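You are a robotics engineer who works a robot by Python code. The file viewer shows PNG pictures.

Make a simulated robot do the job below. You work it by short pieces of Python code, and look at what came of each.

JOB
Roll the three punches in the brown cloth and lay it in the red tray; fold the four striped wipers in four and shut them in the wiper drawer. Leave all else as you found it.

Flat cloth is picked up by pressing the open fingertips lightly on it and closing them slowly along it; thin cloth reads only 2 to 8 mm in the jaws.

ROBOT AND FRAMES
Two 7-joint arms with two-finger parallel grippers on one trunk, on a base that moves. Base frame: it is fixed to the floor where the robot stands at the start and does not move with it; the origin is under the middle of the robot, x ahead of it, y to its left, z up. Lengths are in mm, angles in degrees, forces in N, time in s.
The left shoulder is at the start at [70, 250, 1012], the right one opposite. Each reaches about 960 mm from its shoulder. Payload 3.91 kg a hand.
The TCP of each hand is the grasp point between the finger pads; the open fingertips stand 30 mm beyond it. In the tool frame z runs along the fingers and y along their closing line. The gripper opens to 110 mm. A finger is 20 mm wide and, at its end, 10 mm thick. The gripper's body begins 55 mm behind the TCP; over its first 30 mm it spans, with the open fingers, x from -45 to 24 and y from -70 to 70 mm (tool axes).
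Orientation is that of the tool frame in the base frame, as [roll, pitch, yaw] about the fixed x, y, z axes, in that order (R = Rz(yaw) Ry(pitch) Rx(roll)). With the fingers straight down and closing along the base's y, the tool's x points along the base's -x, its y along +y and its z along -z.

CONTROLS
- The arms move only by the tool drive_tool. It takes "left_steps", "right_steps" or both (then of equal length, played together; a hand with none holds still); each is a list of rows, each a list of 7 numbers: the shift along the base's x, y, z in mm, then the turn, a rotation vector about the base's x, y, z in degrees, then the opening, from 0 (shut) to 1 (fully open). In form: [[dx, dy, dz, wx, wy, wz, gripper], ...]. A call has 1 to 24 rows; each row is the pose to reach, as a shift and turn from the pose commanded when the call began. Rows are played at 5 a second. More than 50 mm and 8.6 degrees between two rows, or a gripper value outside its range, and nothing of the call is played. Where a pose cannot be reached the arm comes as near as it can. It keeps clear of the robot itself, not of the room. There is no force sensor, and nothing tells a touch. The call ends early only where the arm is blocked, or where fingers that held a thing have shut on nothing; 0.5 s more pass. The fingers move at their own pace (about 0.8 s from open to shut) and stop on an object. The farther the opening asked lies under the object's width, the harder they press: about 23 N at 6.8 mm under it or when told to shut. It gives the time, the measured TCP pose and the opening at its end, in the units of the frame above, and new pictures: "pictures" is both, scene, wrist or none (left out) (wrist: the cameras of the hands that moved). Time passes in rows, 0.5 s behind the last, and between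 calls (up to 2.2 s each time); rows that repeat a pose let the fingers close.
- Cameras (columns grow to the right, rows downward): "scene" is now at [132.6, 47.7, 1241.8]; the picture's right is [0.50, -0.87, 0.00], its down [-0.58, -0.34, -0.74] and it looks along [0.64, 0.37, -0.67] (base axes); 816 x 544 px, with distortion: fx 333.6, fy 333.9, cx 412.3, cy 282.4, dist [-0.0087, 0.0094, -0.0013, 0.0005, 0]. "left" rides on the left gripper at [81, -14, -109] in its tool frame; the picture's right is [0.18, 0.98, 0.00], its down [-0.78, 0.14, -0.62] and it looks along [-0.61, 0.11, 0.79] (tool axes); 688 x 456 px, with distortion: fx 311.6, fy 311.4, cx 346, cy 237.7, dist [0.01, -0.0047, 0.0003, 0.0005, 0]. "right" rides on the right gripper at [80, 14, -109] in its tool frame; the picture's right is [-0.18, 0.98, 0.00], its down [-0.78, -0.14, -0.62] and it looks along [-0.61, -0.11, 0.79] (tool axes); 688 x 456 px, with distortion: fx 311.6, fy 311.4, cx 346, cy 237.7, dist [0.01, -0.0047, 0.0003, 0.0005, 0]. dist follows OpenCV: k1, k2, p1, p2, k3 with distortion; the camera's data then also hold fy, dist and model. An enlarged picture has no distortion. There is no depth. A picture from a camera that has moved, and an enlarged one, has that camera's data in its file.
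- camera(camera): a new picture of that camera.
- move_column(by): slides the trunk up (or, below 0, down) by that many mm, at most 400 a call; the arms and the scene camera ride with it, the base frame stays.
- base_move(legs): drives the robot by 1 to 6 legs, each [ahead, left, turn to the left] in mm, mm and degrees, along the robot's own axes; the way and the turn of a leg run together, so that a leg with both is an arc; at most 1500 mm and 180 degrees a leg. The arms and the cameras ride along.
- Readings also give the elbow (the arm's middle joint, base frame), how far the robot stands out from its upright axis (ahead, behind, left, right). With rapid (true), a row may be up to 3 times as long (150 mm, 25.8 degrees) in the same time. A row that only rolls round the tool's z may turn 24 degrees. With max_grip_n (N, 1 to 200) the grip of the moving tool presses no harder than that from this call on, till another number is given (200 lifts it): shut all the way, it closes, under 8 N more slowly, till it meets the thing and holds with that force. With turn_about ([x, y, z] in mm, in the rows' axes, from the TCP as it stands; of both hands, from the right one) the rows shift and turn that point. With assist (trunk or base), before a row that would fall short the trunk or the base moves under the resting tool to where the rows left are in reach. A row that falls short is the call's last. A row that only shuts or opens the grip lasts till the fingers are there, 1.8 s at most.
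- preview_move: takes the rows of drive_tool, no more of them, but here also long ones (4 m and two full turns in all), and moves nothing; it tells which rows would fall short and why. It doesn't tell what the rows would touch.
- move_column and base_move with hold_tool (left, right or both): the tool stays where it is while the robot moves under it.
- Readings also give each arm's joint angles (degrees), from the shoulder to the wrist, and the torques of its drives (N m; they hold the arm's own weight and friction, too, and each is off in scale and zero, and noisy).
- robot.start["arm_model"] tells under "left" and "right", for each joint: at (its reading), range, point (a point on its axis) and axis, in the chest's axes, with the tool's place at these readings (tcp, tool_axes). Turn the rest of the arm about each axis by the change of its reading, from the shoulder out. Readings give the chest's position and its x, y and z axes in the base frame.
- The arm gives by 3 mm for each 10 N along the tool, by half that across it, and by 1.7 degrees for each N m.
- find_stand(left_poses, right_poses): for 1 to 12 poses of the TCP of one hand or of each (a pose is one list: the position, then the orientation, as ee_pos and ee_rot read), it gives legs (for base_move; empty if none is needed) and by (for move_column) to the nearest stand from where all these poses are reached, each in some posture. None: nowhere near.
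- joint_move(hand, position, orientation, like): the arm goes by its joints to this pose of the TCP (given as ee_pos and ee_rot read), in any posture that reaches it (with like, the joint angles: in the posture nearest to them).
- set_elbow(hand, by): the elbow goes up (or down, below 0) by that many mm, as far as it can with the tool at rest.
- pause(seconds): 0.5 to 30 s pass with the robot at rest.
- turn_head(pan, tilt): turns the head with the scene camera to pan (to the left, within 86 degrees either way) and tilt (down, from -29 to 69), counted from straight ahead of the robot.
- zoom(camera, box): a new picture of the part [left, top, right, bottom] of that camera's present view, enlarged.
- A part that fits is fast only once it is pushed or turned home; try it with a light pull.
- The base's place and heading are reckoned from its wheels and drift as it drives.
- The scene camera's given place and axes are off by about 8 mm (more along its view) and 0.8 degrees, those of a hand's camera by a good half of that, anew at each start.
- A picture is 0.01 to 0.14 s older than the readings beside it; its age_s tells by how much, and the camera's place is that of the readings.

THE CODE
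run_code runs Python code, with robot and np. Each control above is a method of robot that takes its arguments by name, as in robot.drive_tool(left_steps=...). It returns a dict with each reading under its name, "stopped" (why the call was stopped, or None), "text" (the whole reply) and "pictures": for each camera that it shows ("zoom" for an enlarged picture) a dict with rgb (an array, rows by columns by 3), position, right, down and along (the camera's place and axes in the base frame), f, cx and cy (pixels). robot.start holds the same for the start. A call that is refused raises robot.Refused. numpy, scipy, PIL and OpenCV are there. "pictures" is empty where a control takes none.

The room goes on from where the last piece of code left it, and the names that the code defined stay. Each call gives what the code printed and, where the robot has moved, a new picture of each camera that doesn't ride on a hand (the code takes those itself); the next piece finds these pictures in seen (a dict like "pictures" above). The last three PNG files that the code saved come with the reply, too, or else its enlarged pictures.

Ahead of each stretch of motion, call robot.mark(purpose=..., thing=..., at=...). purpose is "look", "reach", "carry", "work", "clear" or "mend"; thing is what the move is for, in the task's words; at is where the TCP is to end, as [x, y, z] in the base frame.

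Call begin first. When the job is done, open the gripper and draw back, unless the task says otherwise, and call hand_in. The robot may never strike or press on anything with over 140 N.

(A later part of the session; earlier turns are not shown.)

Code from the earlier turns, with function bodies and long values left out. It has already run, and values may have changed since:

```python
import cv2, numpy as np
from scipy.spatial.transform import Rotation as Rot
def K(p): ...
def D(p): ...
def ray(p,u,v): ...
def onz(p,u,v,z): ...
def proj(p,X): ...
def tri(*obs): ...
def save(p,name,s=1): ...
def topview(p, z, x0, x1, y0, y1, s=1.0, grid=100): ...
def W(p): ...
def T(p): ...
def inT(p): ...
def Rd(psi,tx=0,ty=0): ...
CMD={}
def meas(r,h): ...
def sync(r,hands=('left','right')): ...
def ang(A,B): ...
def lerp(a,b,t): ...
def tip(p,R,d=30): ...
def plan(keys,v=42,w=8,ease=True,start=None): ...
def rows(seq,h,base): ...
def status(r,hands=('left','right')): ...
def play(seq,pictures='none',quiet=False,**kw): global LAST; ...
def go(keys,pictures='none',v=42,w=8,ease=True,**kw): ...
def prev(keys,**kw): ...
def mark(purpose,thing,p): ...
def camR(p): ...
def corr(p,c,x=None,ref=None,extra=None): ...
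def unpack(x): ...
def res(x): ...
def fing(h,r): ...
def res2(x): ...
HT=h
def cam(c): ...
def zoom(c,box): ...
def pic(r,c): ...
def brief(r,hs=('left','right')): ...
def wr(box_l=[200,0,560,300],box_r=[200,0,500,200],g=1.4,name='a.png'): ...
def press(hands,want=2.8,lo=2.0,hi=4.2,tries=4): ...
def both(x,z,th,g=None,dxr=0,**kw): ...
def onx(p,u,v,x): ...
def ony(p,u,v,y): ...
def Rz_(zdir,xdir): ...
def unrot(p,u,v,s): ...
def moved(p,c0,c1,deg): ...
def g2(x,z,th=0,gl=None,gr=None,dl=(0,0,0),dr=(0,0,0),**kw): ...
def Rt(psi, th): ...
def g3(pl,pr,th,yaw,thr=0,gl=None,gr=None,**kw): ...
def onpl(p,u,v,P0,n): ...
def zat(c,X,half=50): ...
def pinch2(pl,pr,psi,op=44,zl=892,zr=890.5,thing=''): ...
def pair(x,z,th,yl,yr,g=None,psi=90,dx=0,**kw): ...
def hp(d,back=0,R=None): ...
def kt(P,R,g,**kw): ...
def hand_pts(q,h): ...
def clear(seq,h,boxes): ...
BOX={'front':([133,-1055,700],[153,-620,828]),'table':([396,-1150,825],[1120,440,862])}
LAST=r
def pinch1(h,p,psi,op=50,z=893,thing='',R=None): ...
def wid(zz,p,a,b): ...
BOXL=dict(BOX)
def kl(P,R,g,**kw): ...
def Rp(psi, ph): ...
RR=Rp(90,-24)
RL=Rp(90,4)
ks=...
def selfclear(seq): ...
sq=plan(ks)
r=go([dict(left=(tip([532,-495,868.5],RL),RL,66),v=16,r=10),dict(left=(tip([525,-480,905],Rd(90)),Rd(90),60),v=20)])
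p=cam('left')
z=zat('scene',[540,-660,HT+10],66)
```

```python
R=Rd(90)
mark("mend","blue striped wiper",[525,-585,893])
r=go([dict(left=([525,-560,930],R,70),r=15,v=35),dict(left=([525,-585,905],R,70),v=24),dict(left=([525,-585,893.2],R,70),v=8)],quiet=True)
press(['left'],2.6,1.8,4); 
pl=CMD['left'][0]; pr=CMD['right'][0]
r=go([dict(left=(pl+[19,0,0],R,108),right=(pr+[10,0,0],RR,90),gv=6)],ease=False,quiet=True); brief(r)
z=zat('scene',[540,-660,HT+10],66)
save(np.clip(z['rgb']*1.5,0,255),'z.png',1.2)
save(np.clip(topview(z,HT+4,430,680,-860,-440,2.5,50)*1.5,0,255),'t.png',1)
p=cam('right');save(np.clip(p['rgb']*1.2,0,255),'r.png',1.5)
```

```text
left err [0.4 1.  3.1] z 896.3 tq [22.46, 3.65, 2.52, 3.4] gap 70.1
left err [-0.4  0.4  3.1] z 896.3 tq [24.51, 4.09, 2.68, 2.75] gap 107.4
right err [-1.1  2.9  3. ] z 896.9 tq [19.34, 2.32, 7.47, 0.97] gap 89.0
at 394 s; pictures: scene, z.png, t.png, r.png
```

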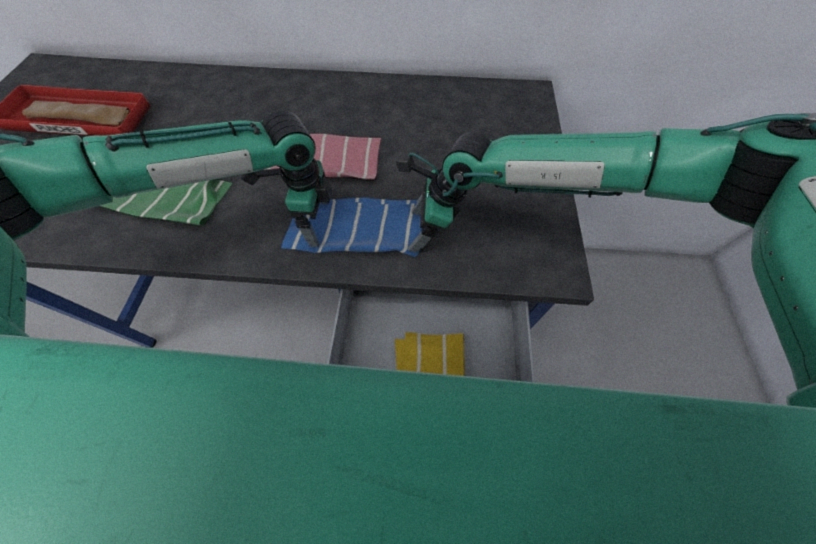

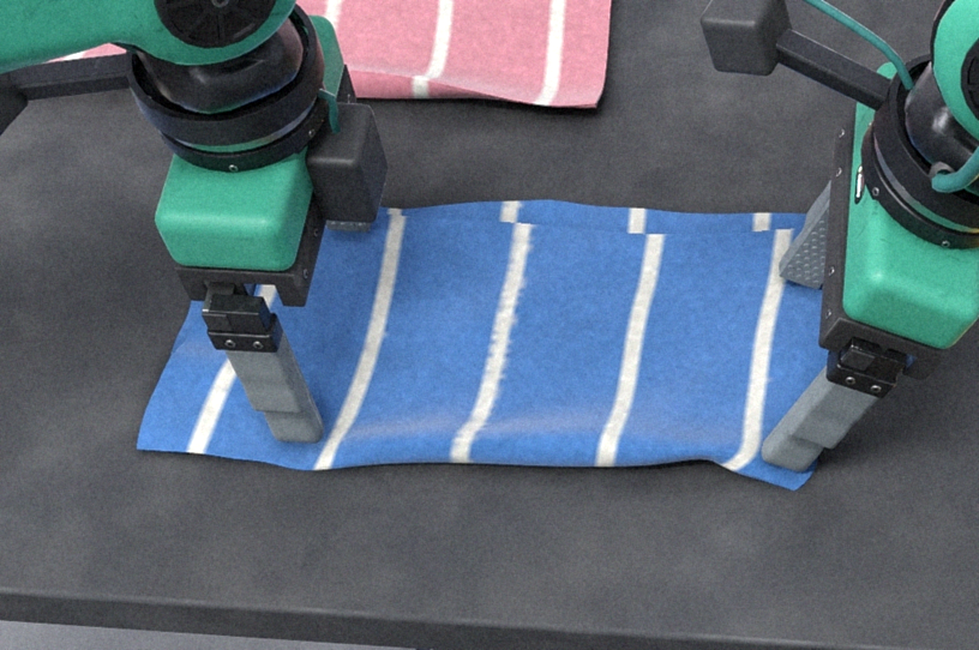

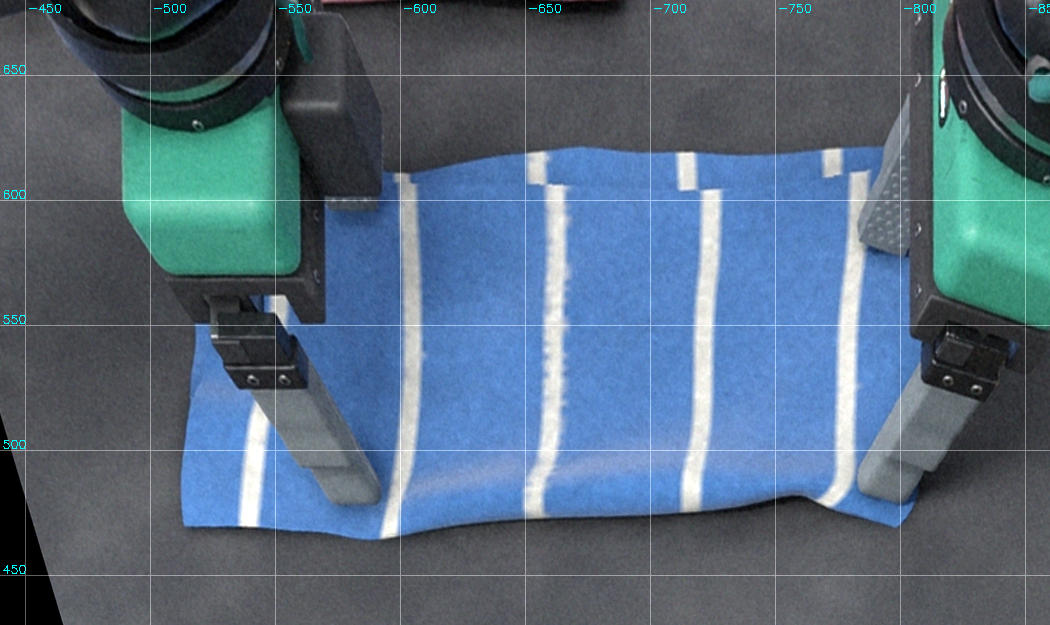

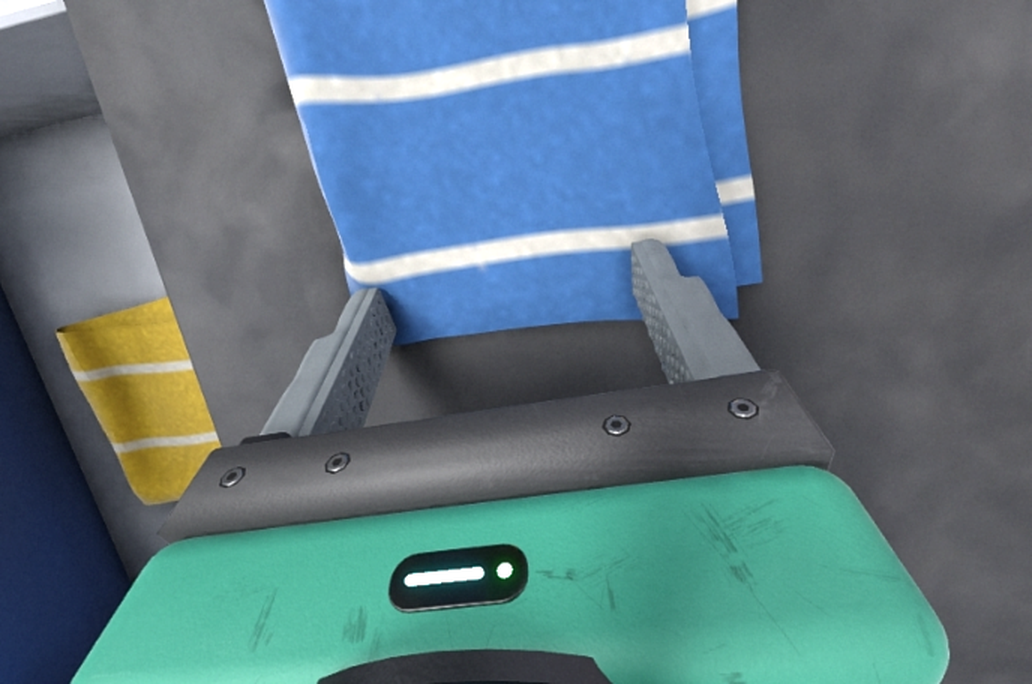

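```python
LN=10
def duo(xn,xf,y,z,g,th=0,ln=LN,lf=LN,dyl=0,dzl=1,**kw):
    """left=near, right=far; th>0 leans both wrists toward +y"""
    Q=Rot.from_rotvec(np.radians([-th,0,0])).as_matrix()
    Rl=Q@Rp(180,ln);Rr=Q@Rp(0,lf)
    return dict(left=(tip([xn,y+dyl,z+dzl],Rl),Rl,g),right=(tip([xf,y,z-1],Rr),Rr,g),**kw)
print(duo(492,608,-660,900,44,th=20)['left'][1][:,2])
pl=CMD['left'][0]; pr=CMD['right'][0]
ks=[dict(left=(pl+[0,0,25],Rd(90),104),right=(pr+[0,0,25],RR,88),v=20,r=12),
    dict(left=([495,-590,955],Rp(150,6),65),right=([610,-790,955],Rp(30,0),62),r=40,w=8.3),
    duo(492,608,-660,915,44,v=35)]
sq=plan(ks); print(selfclear(sq),clear(sq,'left',BOXL),clear(sq,'right',BOX)); prev(ks)
prev(ks+[duo(492,608,-660,866,44)])
```

```text
[ 0.2 -0.3 -0.9]
14.7 {'front': (288.0, 13), 'table': (5.0, 0), 'lwall': (67.6, 0), 'rwall': (358.4, 13), 'floor': (163.3, 0)} {'front': (330.8, 0), 'table': (4.2, 0), 'lwall': (99.9, 13), 'rwall': (181.9, 0), 'floor': (156.2, 0)}
14 rows: every row is in reach
15 rows: every row is in reach
at 394 s; pictures: scene
```

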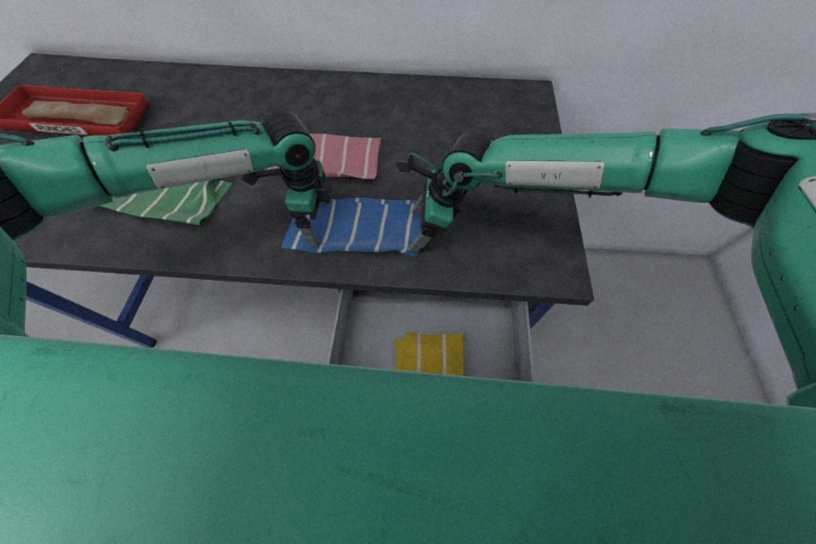

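```python
LN=11
def duo(xn,xf,y,z,g,th=0,ln=11,lf=11,dyl=0,dzl=1,**kw):
    Q=Rot.from_rotvec(np.radians([-th,0,0])).as_matrix()
    Rl=Q@Rp(180,ln);Rr=Q@Rp(0,lf)
    return dict(left=(tip([xn,y+dyl,z+dzl],Rl),Rl,g),right=(tip([xf,y,z-1],Rr),Rr,g),**kw)
ks[-1]=duo(492,609,-660,925,44,v=35,dyl=-4)
mark("reach","blue striped wiper",[550,-660,895])
r=go(ks)
pl_=cam('left');pr_=cam('right')
save(np.clip(np.vstack([topview(pr_,HT+3,540,660,-840,-480,2.5,20)*1.1,topview(pl_,HT+5,440,600,-840,-480,2.5,20)*1.4]),0,255),'t.png',1.2)
z=zat('scene',[540,-660,HT+50],80)
save(np.clip(z['rgb']*1.5,0,255),'z.png',1.2)
```

```text
t 397.9 rows 14
 left: pos [ 487.2 -662.7  955.4] err [ 0.9  1.3 -0. ] angerr 0.3 gap 44.2 q [67, 45, -83, 118, 60, -86, 74]
 right: pos [ 614.1 -659.3  953.4] err [-0.6  0.7 -0. ] angerr 0.3 gap 44.0 q [82, -20, -103, 32, -77, 85, 50]
at 398 s; pictures: scene, t.png, z.png
```

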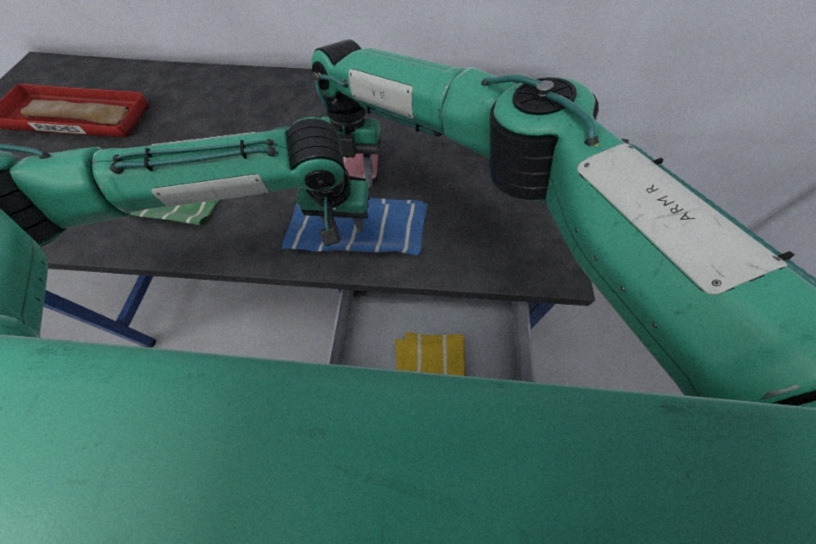

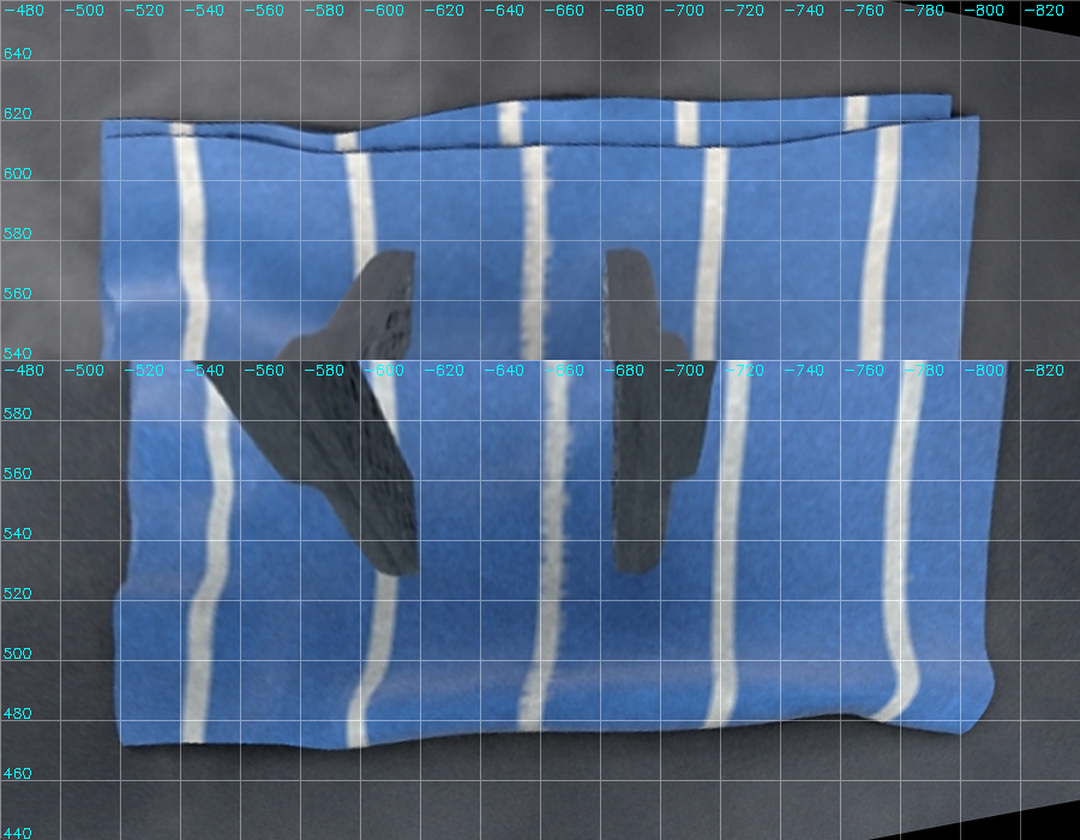

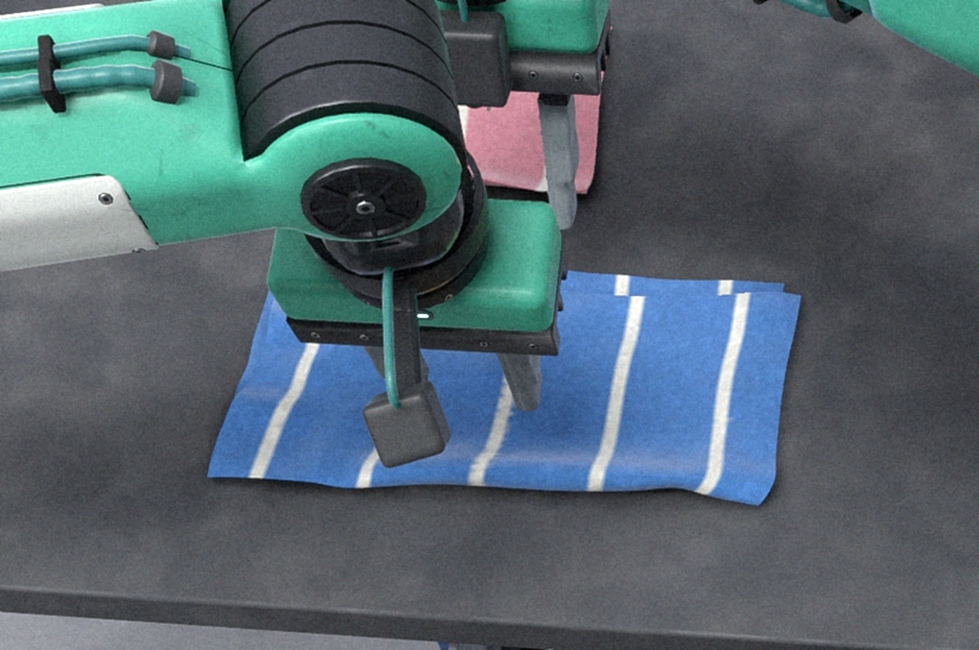

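```python
r=go([duo(494,613,-657,876,46,dyl=-6,v=24),duo(494,613,-657,863.5,46,dyl=-6,v=8)],quiet=True)
press(['left','right'],3.3,2.2,5)
mark("work","blue striped wiper",[550,-660,893])
r=go([dict(left=(None,None,0),right=(None,None,0),gv=5.5)],ease=False,quiet=True);brief(r)
pl_=cam('left');pr_=cam('right')
save(np.clip(pl_['rgb']*1.4,0,255),'l.png',1.5);save(np.clip(pr_['rgb']*1.1,0,255),'r.png',1.5)
z=zat('scene',[540,-660,HT+10],66)
save(np.clip(z['rgb']*1.5,0,255),'z.png',1.2)
```

```text
left err [ 0.2  1.5 11. ] z 936.9 tq [26.76, 4.6, 4.17, 5.38] gap 44.2
right err [-2.8 -1.  28.2] z 1019.4 tq [24.95, -1.0, 6.86, 2.56] gap 46.9
left err [ 0.2  1.2 10.7] z 936.6 tq [25.97, 4.37, 4.14, 5.16] gap 0.0
right err [-2.6  0.1 27.6] z 1018.8 tq [25.48, -0.43, 6.45, 2.81] gap 0.0
at 407 s; pictures: scene, l.png, r.png, z.png
```

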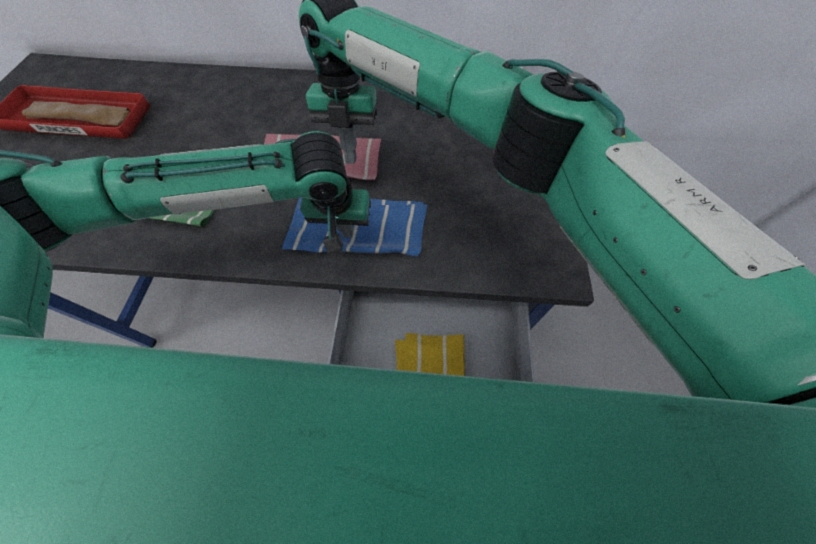

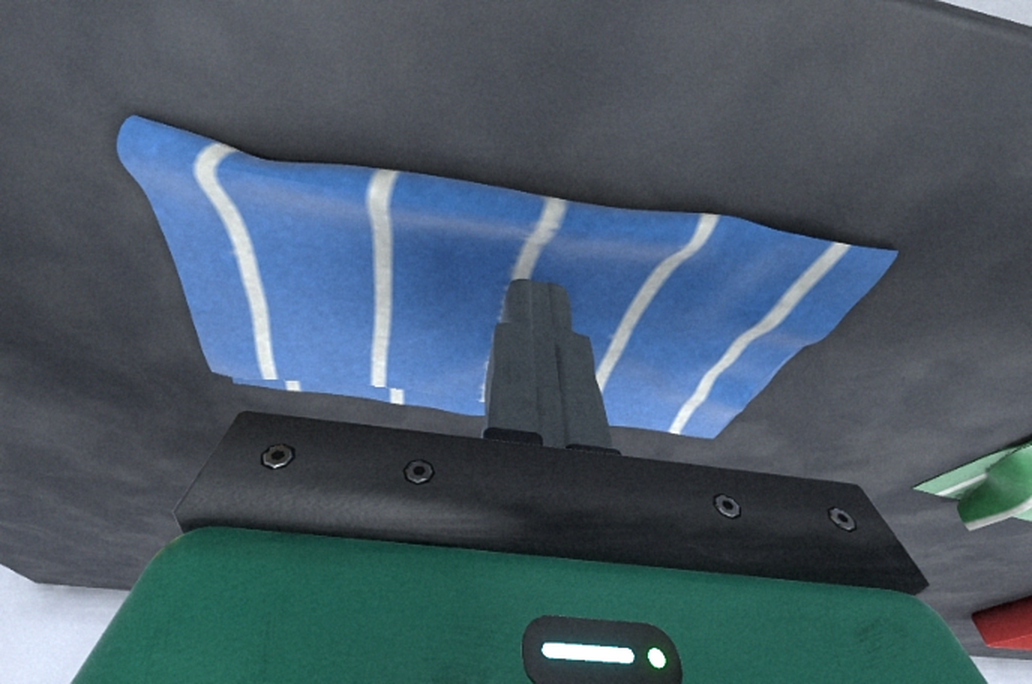

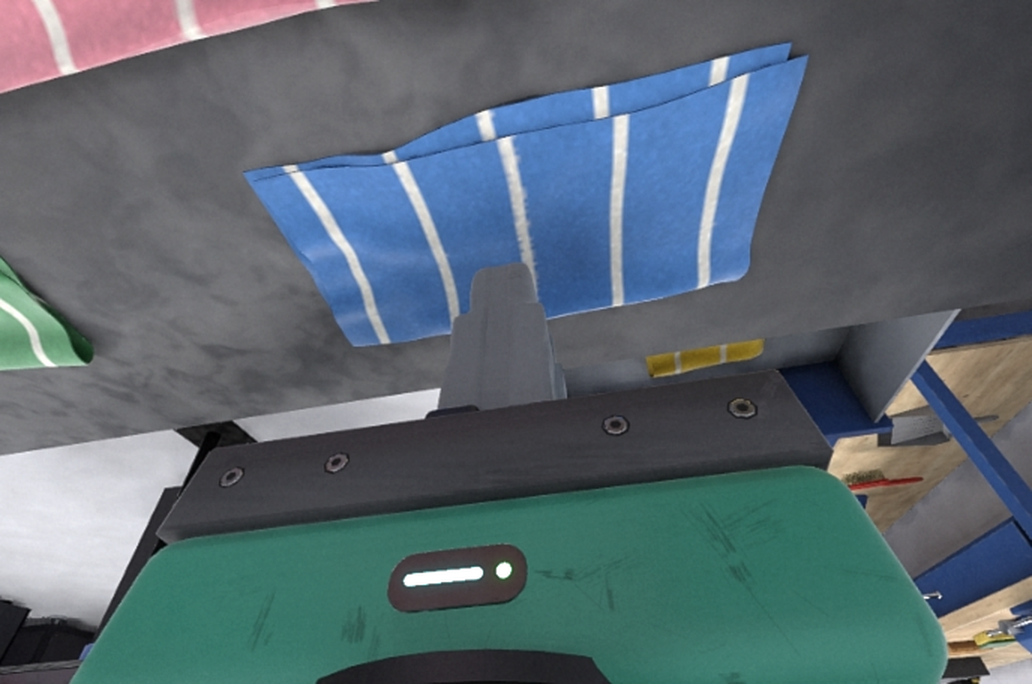

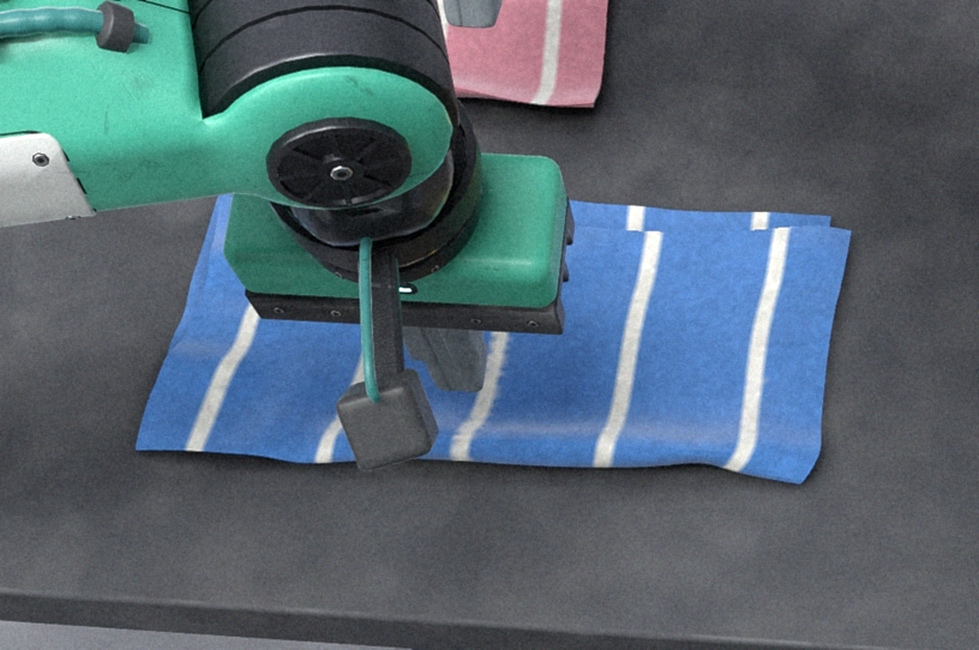

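```python
_play=play
def play(seq,pictures='none',quiet=False,**kw):
    r=_play(seq,pictures,quiet,**kw)
    for h in seq[0]:
        e=np.linalg.norm(meas(r,h)[0]-CMD[h][0])
        if e>9:
            print('OFF',h,e,r['text'][:600]); sync(r,list(seq[0])); raise RuntimeError('fell short')
    return r
mark("reach","blue striped wiper",[550,-660,893])
r=robot.base_move(legs=[[0,210,0]],hold_tool='both'); LAST=r; sync(r); print(r['text']); print(CMD)
```

```text
time_s: 411.5
left_ee_pos: [644.5, 524.0, 937.2]
left_ee_rot: [-179.8, 10.8, -165.4]
left_finger_gap: 0.0
left_joint angles: [66.3, 14.9, -85.9, 102.2, 56.0, -91.8, 86.9]
left_joint torques: [30.52, -0.65, 4.35, 5.64, -0.23, 0.05, 0.0]
left_elbow: [476.9, 862.2, 1117.1]
right_ee_pos: [766.3, 558.4, 1019.5]
right_ee_rot: [-179.9, 10.8, 14.2]
right_finger_gap: 0.0
right_joint angles: [81.5, 14.5, -86.0, 72.7, -89.5, 94.9, 57.3]
right_joint torques: [25.67, 1.55, 10.29, 1.99, 0.05, 0.41, 0.05]
right_elbow: [657.8, 222.0, 1216.9]
trunk travel left (down, up): [-709.0, 231.0]
robot x, y, heading: [136.7, 439.4, 13.4]
stands out: [770.0, 290.0, 390.0, 410.0]
chest position: [141.5, 440.4, 1273.2]
chest axes: [[0.9733, 0.2295, -0.0045], [-0.2295, 0.9733, -0.0004], [0.0043, 0.0014, 1.0]]
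head pan, tilt: [5.1, 62.1]
{'left': (array([ 488.1, -663.3,  937.2]), array([[-1. , -0. ,  0.2],
       [-0. ,  1. , -0. ],
       [-0.2, -0. , -1. ]]), np.float64(0.0)), 'right': (array([ 614.6, -660.5, 1019.5]), array([[ 1. , -0. , -0.2],
       [-0. , -1. ,  0. ],
       [-0.2, -0. , -1. ]]), np.float64(0.0))}
at 412 s; pictures: scene
```

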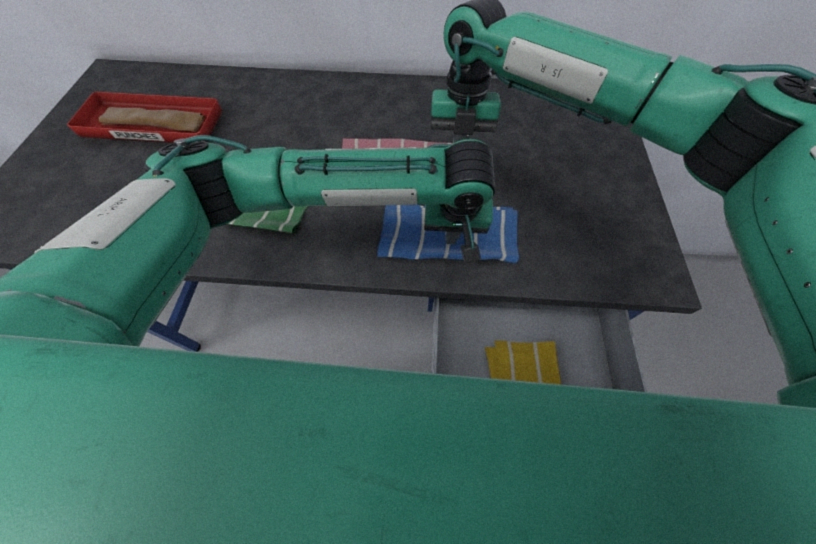

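```python
pl_=cam('left');pr_=cam('right')
save(np.clip(np.vstack([topview(pr_,HT+3,540,660,-840,-480,2.5,20)*1.1,topview(pl_,HT+5,440,600,-840,-480,2.5,20)*1.4]),0,255),'t.png',1.2)
ks=[duo(494,613,-657,895,46,dyl=-6,v=30,r=10),duo(494,613,-657,876,46,dyl=-6,v=20),duo(494,613,-657,863.5,46,dyl=-6,v=8)]
print(selfclear(plan(ks))); prev(ks)
```

```text
22.4
7 rows: every row is in reach
at 412 s; pictures: scene, t.png
```

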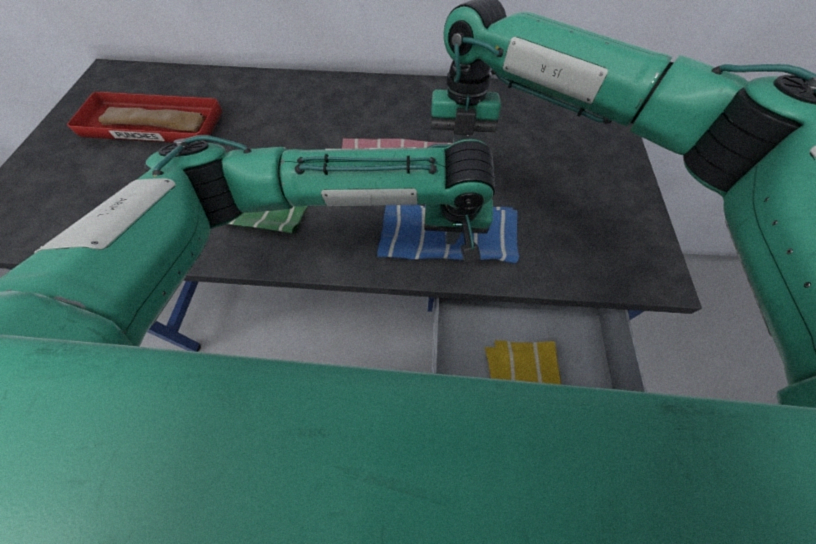

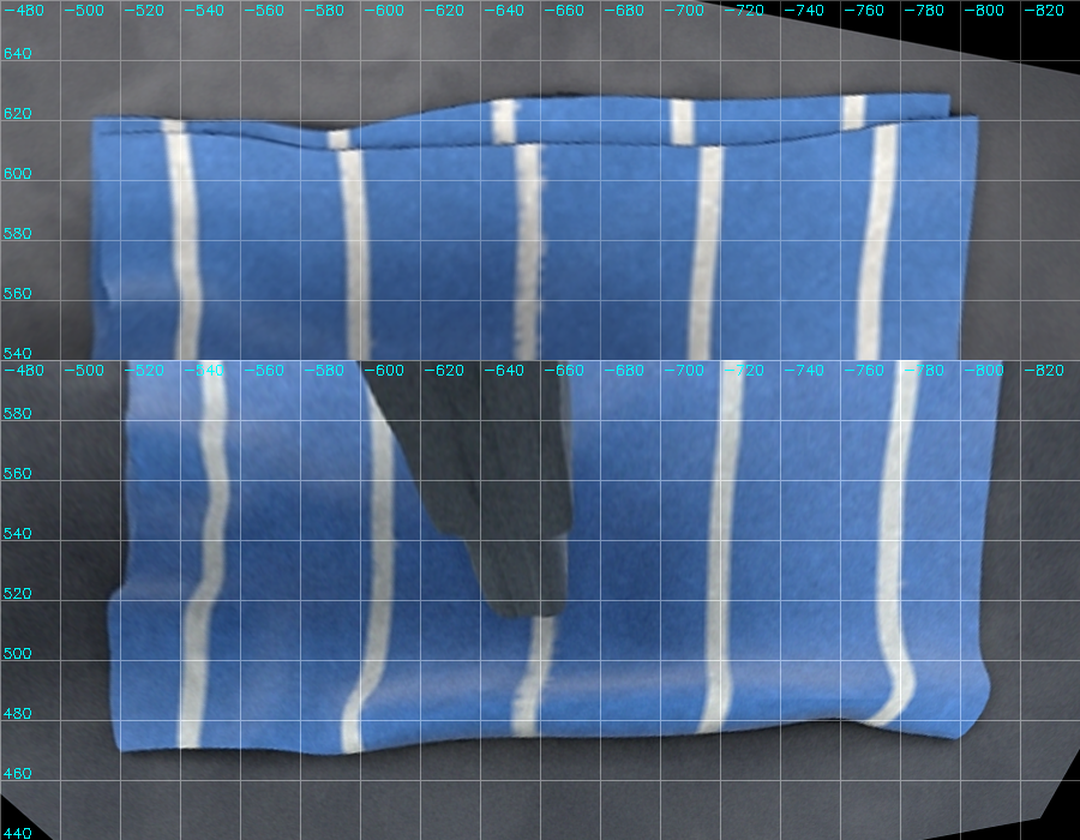

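```python
ks=[duo(492,614,-655,895,46,dyl=-6,v=30,r=10),duo(492,614,-655,876,46,dyl=-6,v=20),duo(492,614,-655,863.5,46,dyl=-6,v=8)]
r=go(ks,quiet=True); brief(r)
press(['left','right'],3.3,2.2,5)
mark("work","blue striped wiper",[550,-660,893])
r=go([dict(left=(None,None,0),right=(None,None,0),gv=5.5)],ease=False,quiet=True);brief(r)
pl_=cam('left');pr_=cam('right')
save(np.clip(pl_['rgb']*1.4,0,255),'l.png',1.5);save(np.clip(pr_['rgb']*1.1,0,255),'r.png',1.5)
z=zat('scene',[540,-660,HT+10],66)
save(np.clip(z['rgb']*1.5,0,255),'z.png',1.2)
```

```text
left err [ 0.2 -0.6  3.5] z 897.4 tq [24.11, -0.96, 1.96, 4.32] gap 44.9
right err [ 0.3 -0.2  3.3] z 895.2 tq [22.08, 0.6, 7.04, 2.01] gap 45.4
left err [ 0.2 -0.6  3.5] z 897.4 tq [24.11, -0.96, 1.96, 4.32] gap 44.9
right err [ 0.3 -0.2  3.3] z 895.2 tq [22.08, 0.6, 7.04, 2.01] gap 45.4
left err [-0.3 -0.9  3.5] z 897.4 tq [24.23, 0.3, 1.58, 4.47] gap 2.2
right err [ 0.3 -0.1  3.4] z 895.3 tq [21.4, 1.05, 6.39, 2.14] gap 2.8
at 418 s; pictures: scene, l.png, r.png, z.png
```

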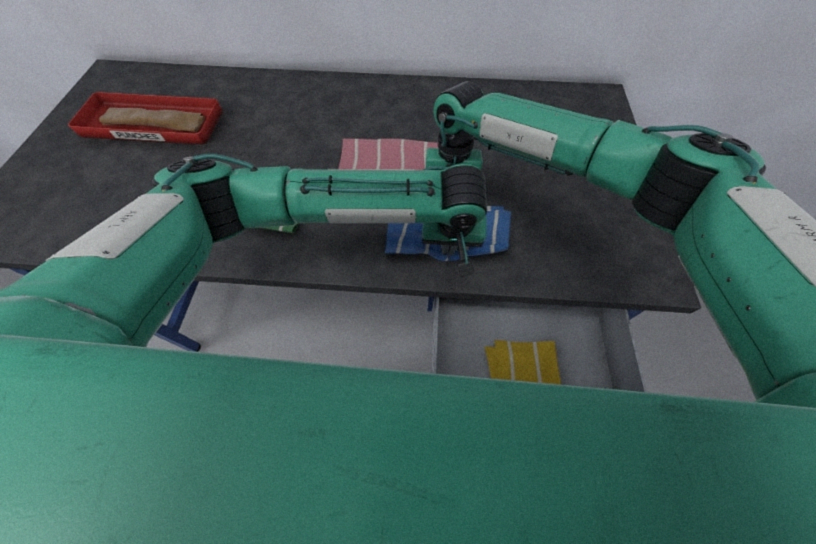

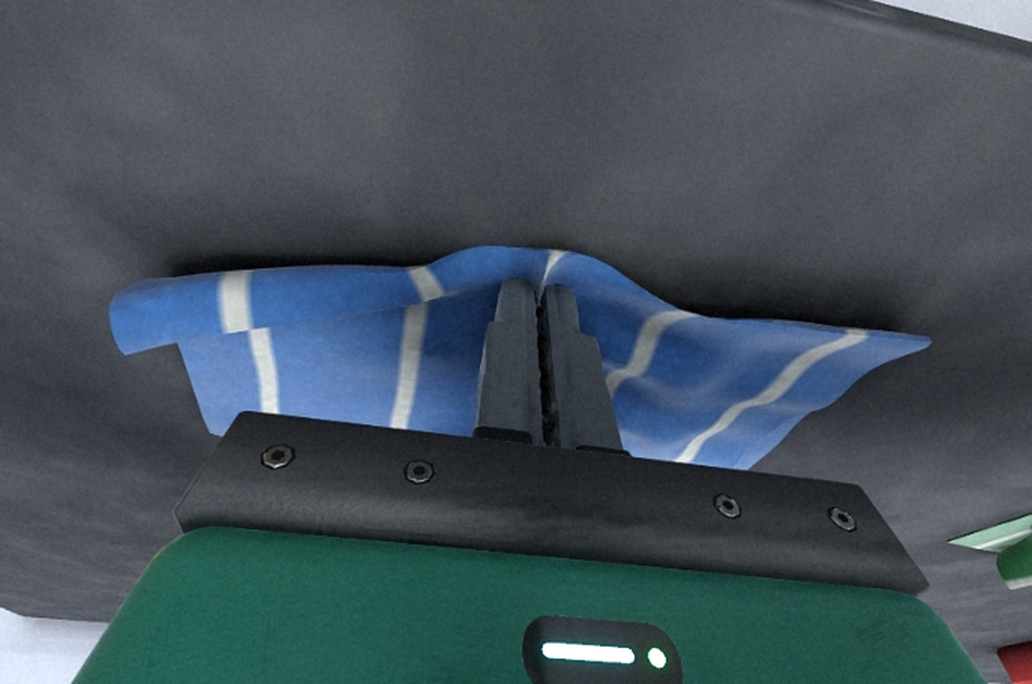

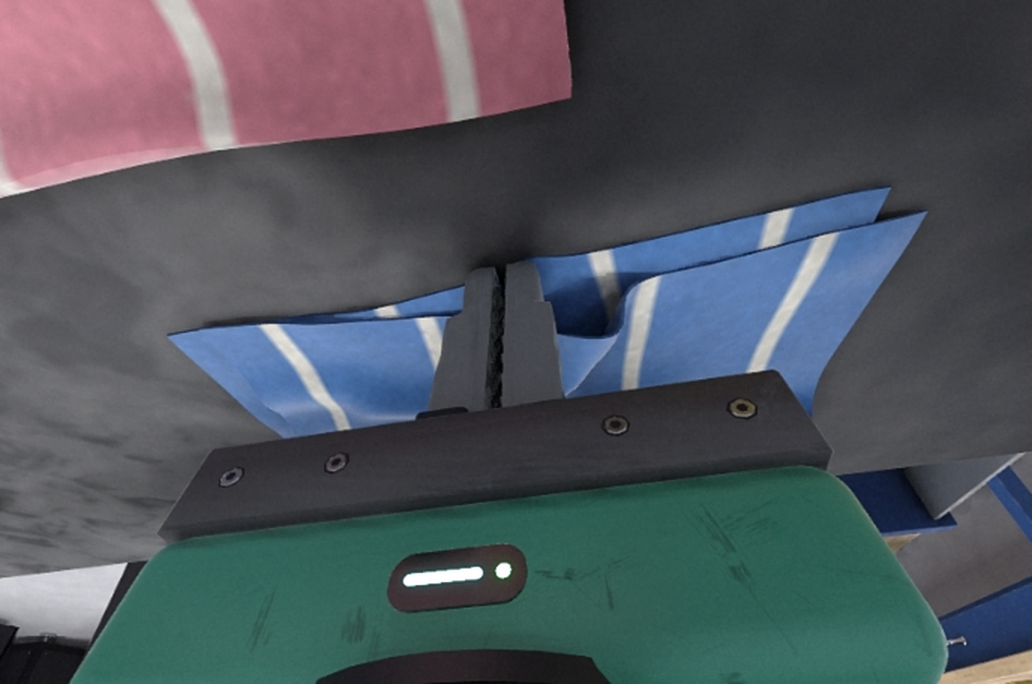

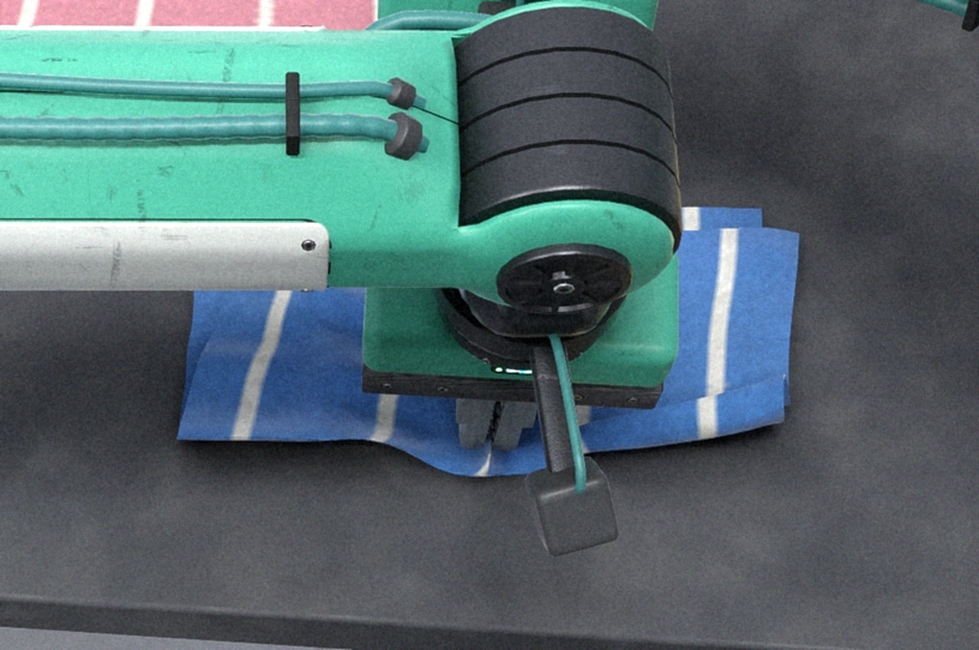

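```python
mark("work","blue striped wiper",[550,-660,1050])
r=go([duo(491,615,-655,935,0,dyl=-6,v=20)]); brief(r)
pl_=cam('left');pr_=cam('right')
save(np.clip(pl_['rgb']*1.4,0,255),'l.png',1.5);save(np.clip(pr_['rgb']*1.1,0,255),'r.png',1.5)
z=zat('scene',[540,-660,HT+10],66)
save(np.clip(z['rgb']*1.5,0,255),'z.png',1.2)
```

```text
t 419.6 rows 5
 left: pos [ 485.6 -659.9  964.8] err [ 0.4  1.1 -0.6] angerr 0.3 gap 2.2 q [68, 15, -84, 105, 58, -94, 87]
 right: pos [ 621.1 -653.5  962.5] err [ 0.3  1.5 -0.9] angerr 0.1 gap 2.7 q [78, 12, -88, 68, -92, 91, 55]
left err [ 0.4  1.1 -0.6] z 964.8 tq [31.16, -0.52, 4.53, 5.35] gap 2.2
right err [ 0.3  1.5 -0.9] z 962.5 tq [25.59, 1.59, 9.85, 2.69] gap 2.7
at 420 s; pictures: scene, l.png, r.png, z.png
```

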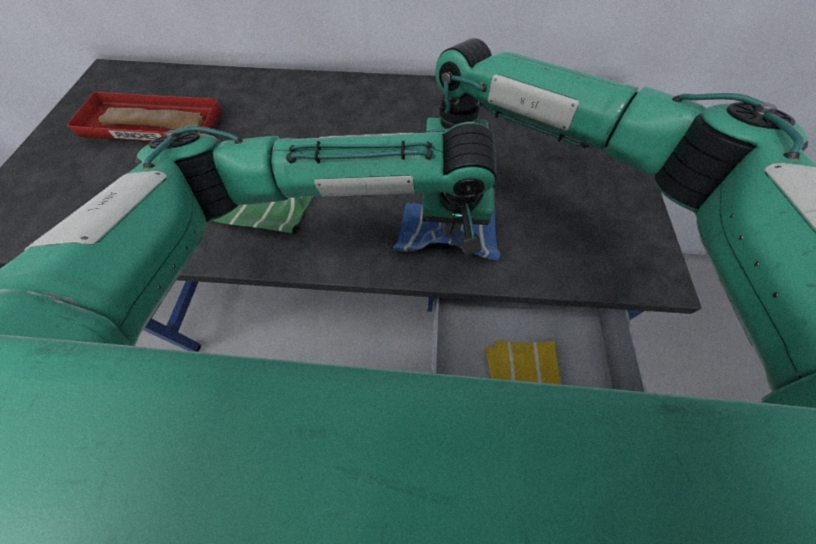

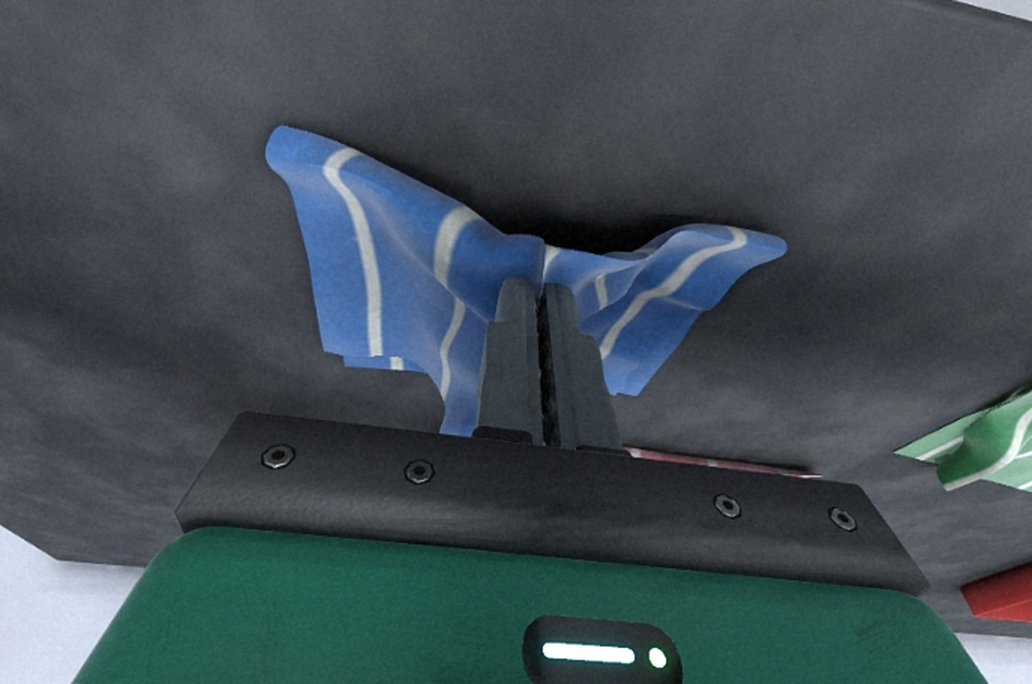

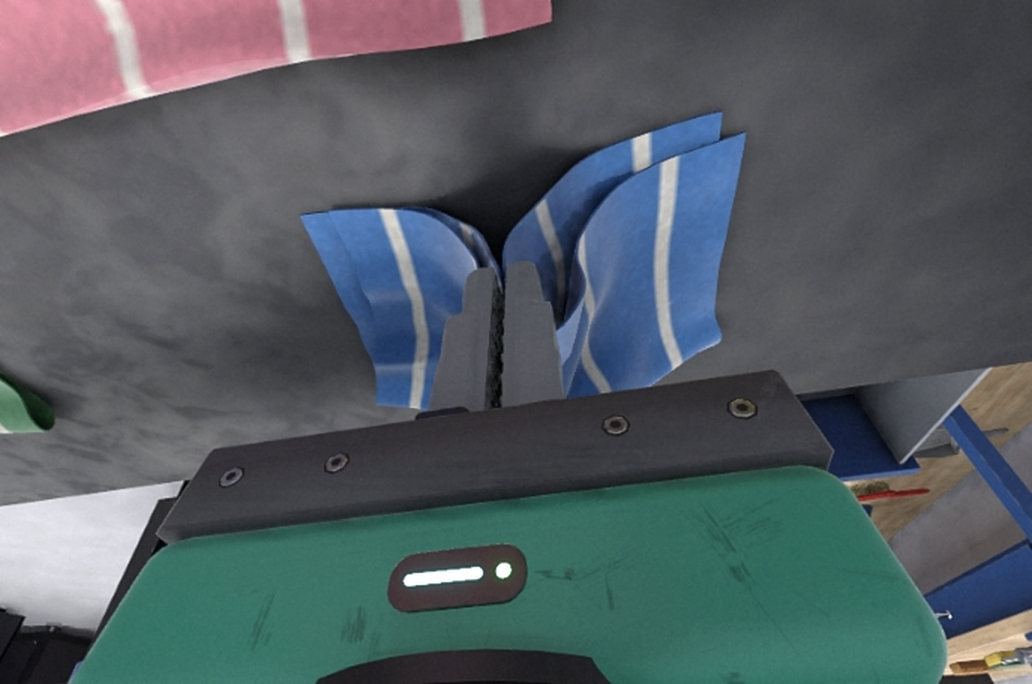

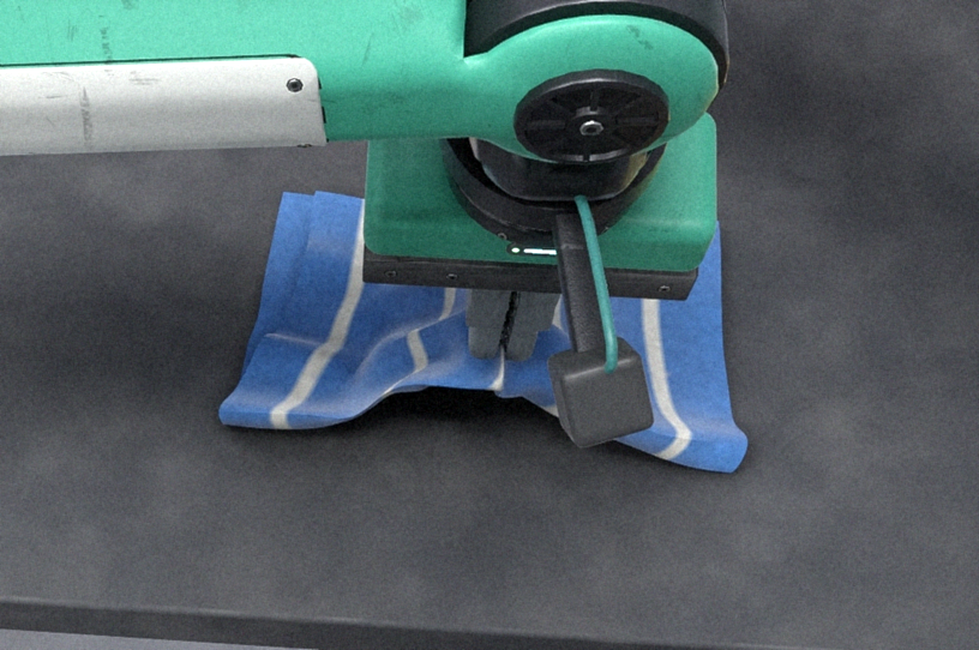

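```python
mark("carry","blue striped wiper",[500,-670,1050])
r=go([duo(490,615,-655,1005,0,dyl=-6,v=24,r=15),duo(455,580,-662,1022,0,dyl=-6,v=26)]); brief(r)
pl_=cam('left');pr_=cam('right')
save(np.clip(pl_['rgb']*1.4,0,255),'l.png',1.5);save(np.clip(pr_['rgb']*1.1,0,255),'r.png',1.5)
z=zat('scene',[500,-660,HT+80],60)
save(np.clip(z['rgb']*1.5,0,255),'z.png',1.2)
```

```text
t 421.7 rows 6
 left: pos [ 449.8 -666.6 1051.9] err [ 0.6  1.4 -0.5] angerr 0.2 gap 2.2 q [77, 14, -82, 112, 68, -100, 96]
 right: pos [ 586.6 -661.  1049.6] err [ 0.9  1.  -0.8] angerr 0.1 gap 2.7 q [83, 17, -85, 80, -87, 97, 62]
left err [ 0.6  1.4 -0.5] z 1051.9 tq [29.91, -0.83, 4.65, 3.6] gap 2.2
right err [ 0.9  1.  -0.8] z 1049.6 tq [24.84, 1.83, 10.48, 2.3] gap 2.7
at 423 s; pictures: scene, l.png, r.png, z.png
```

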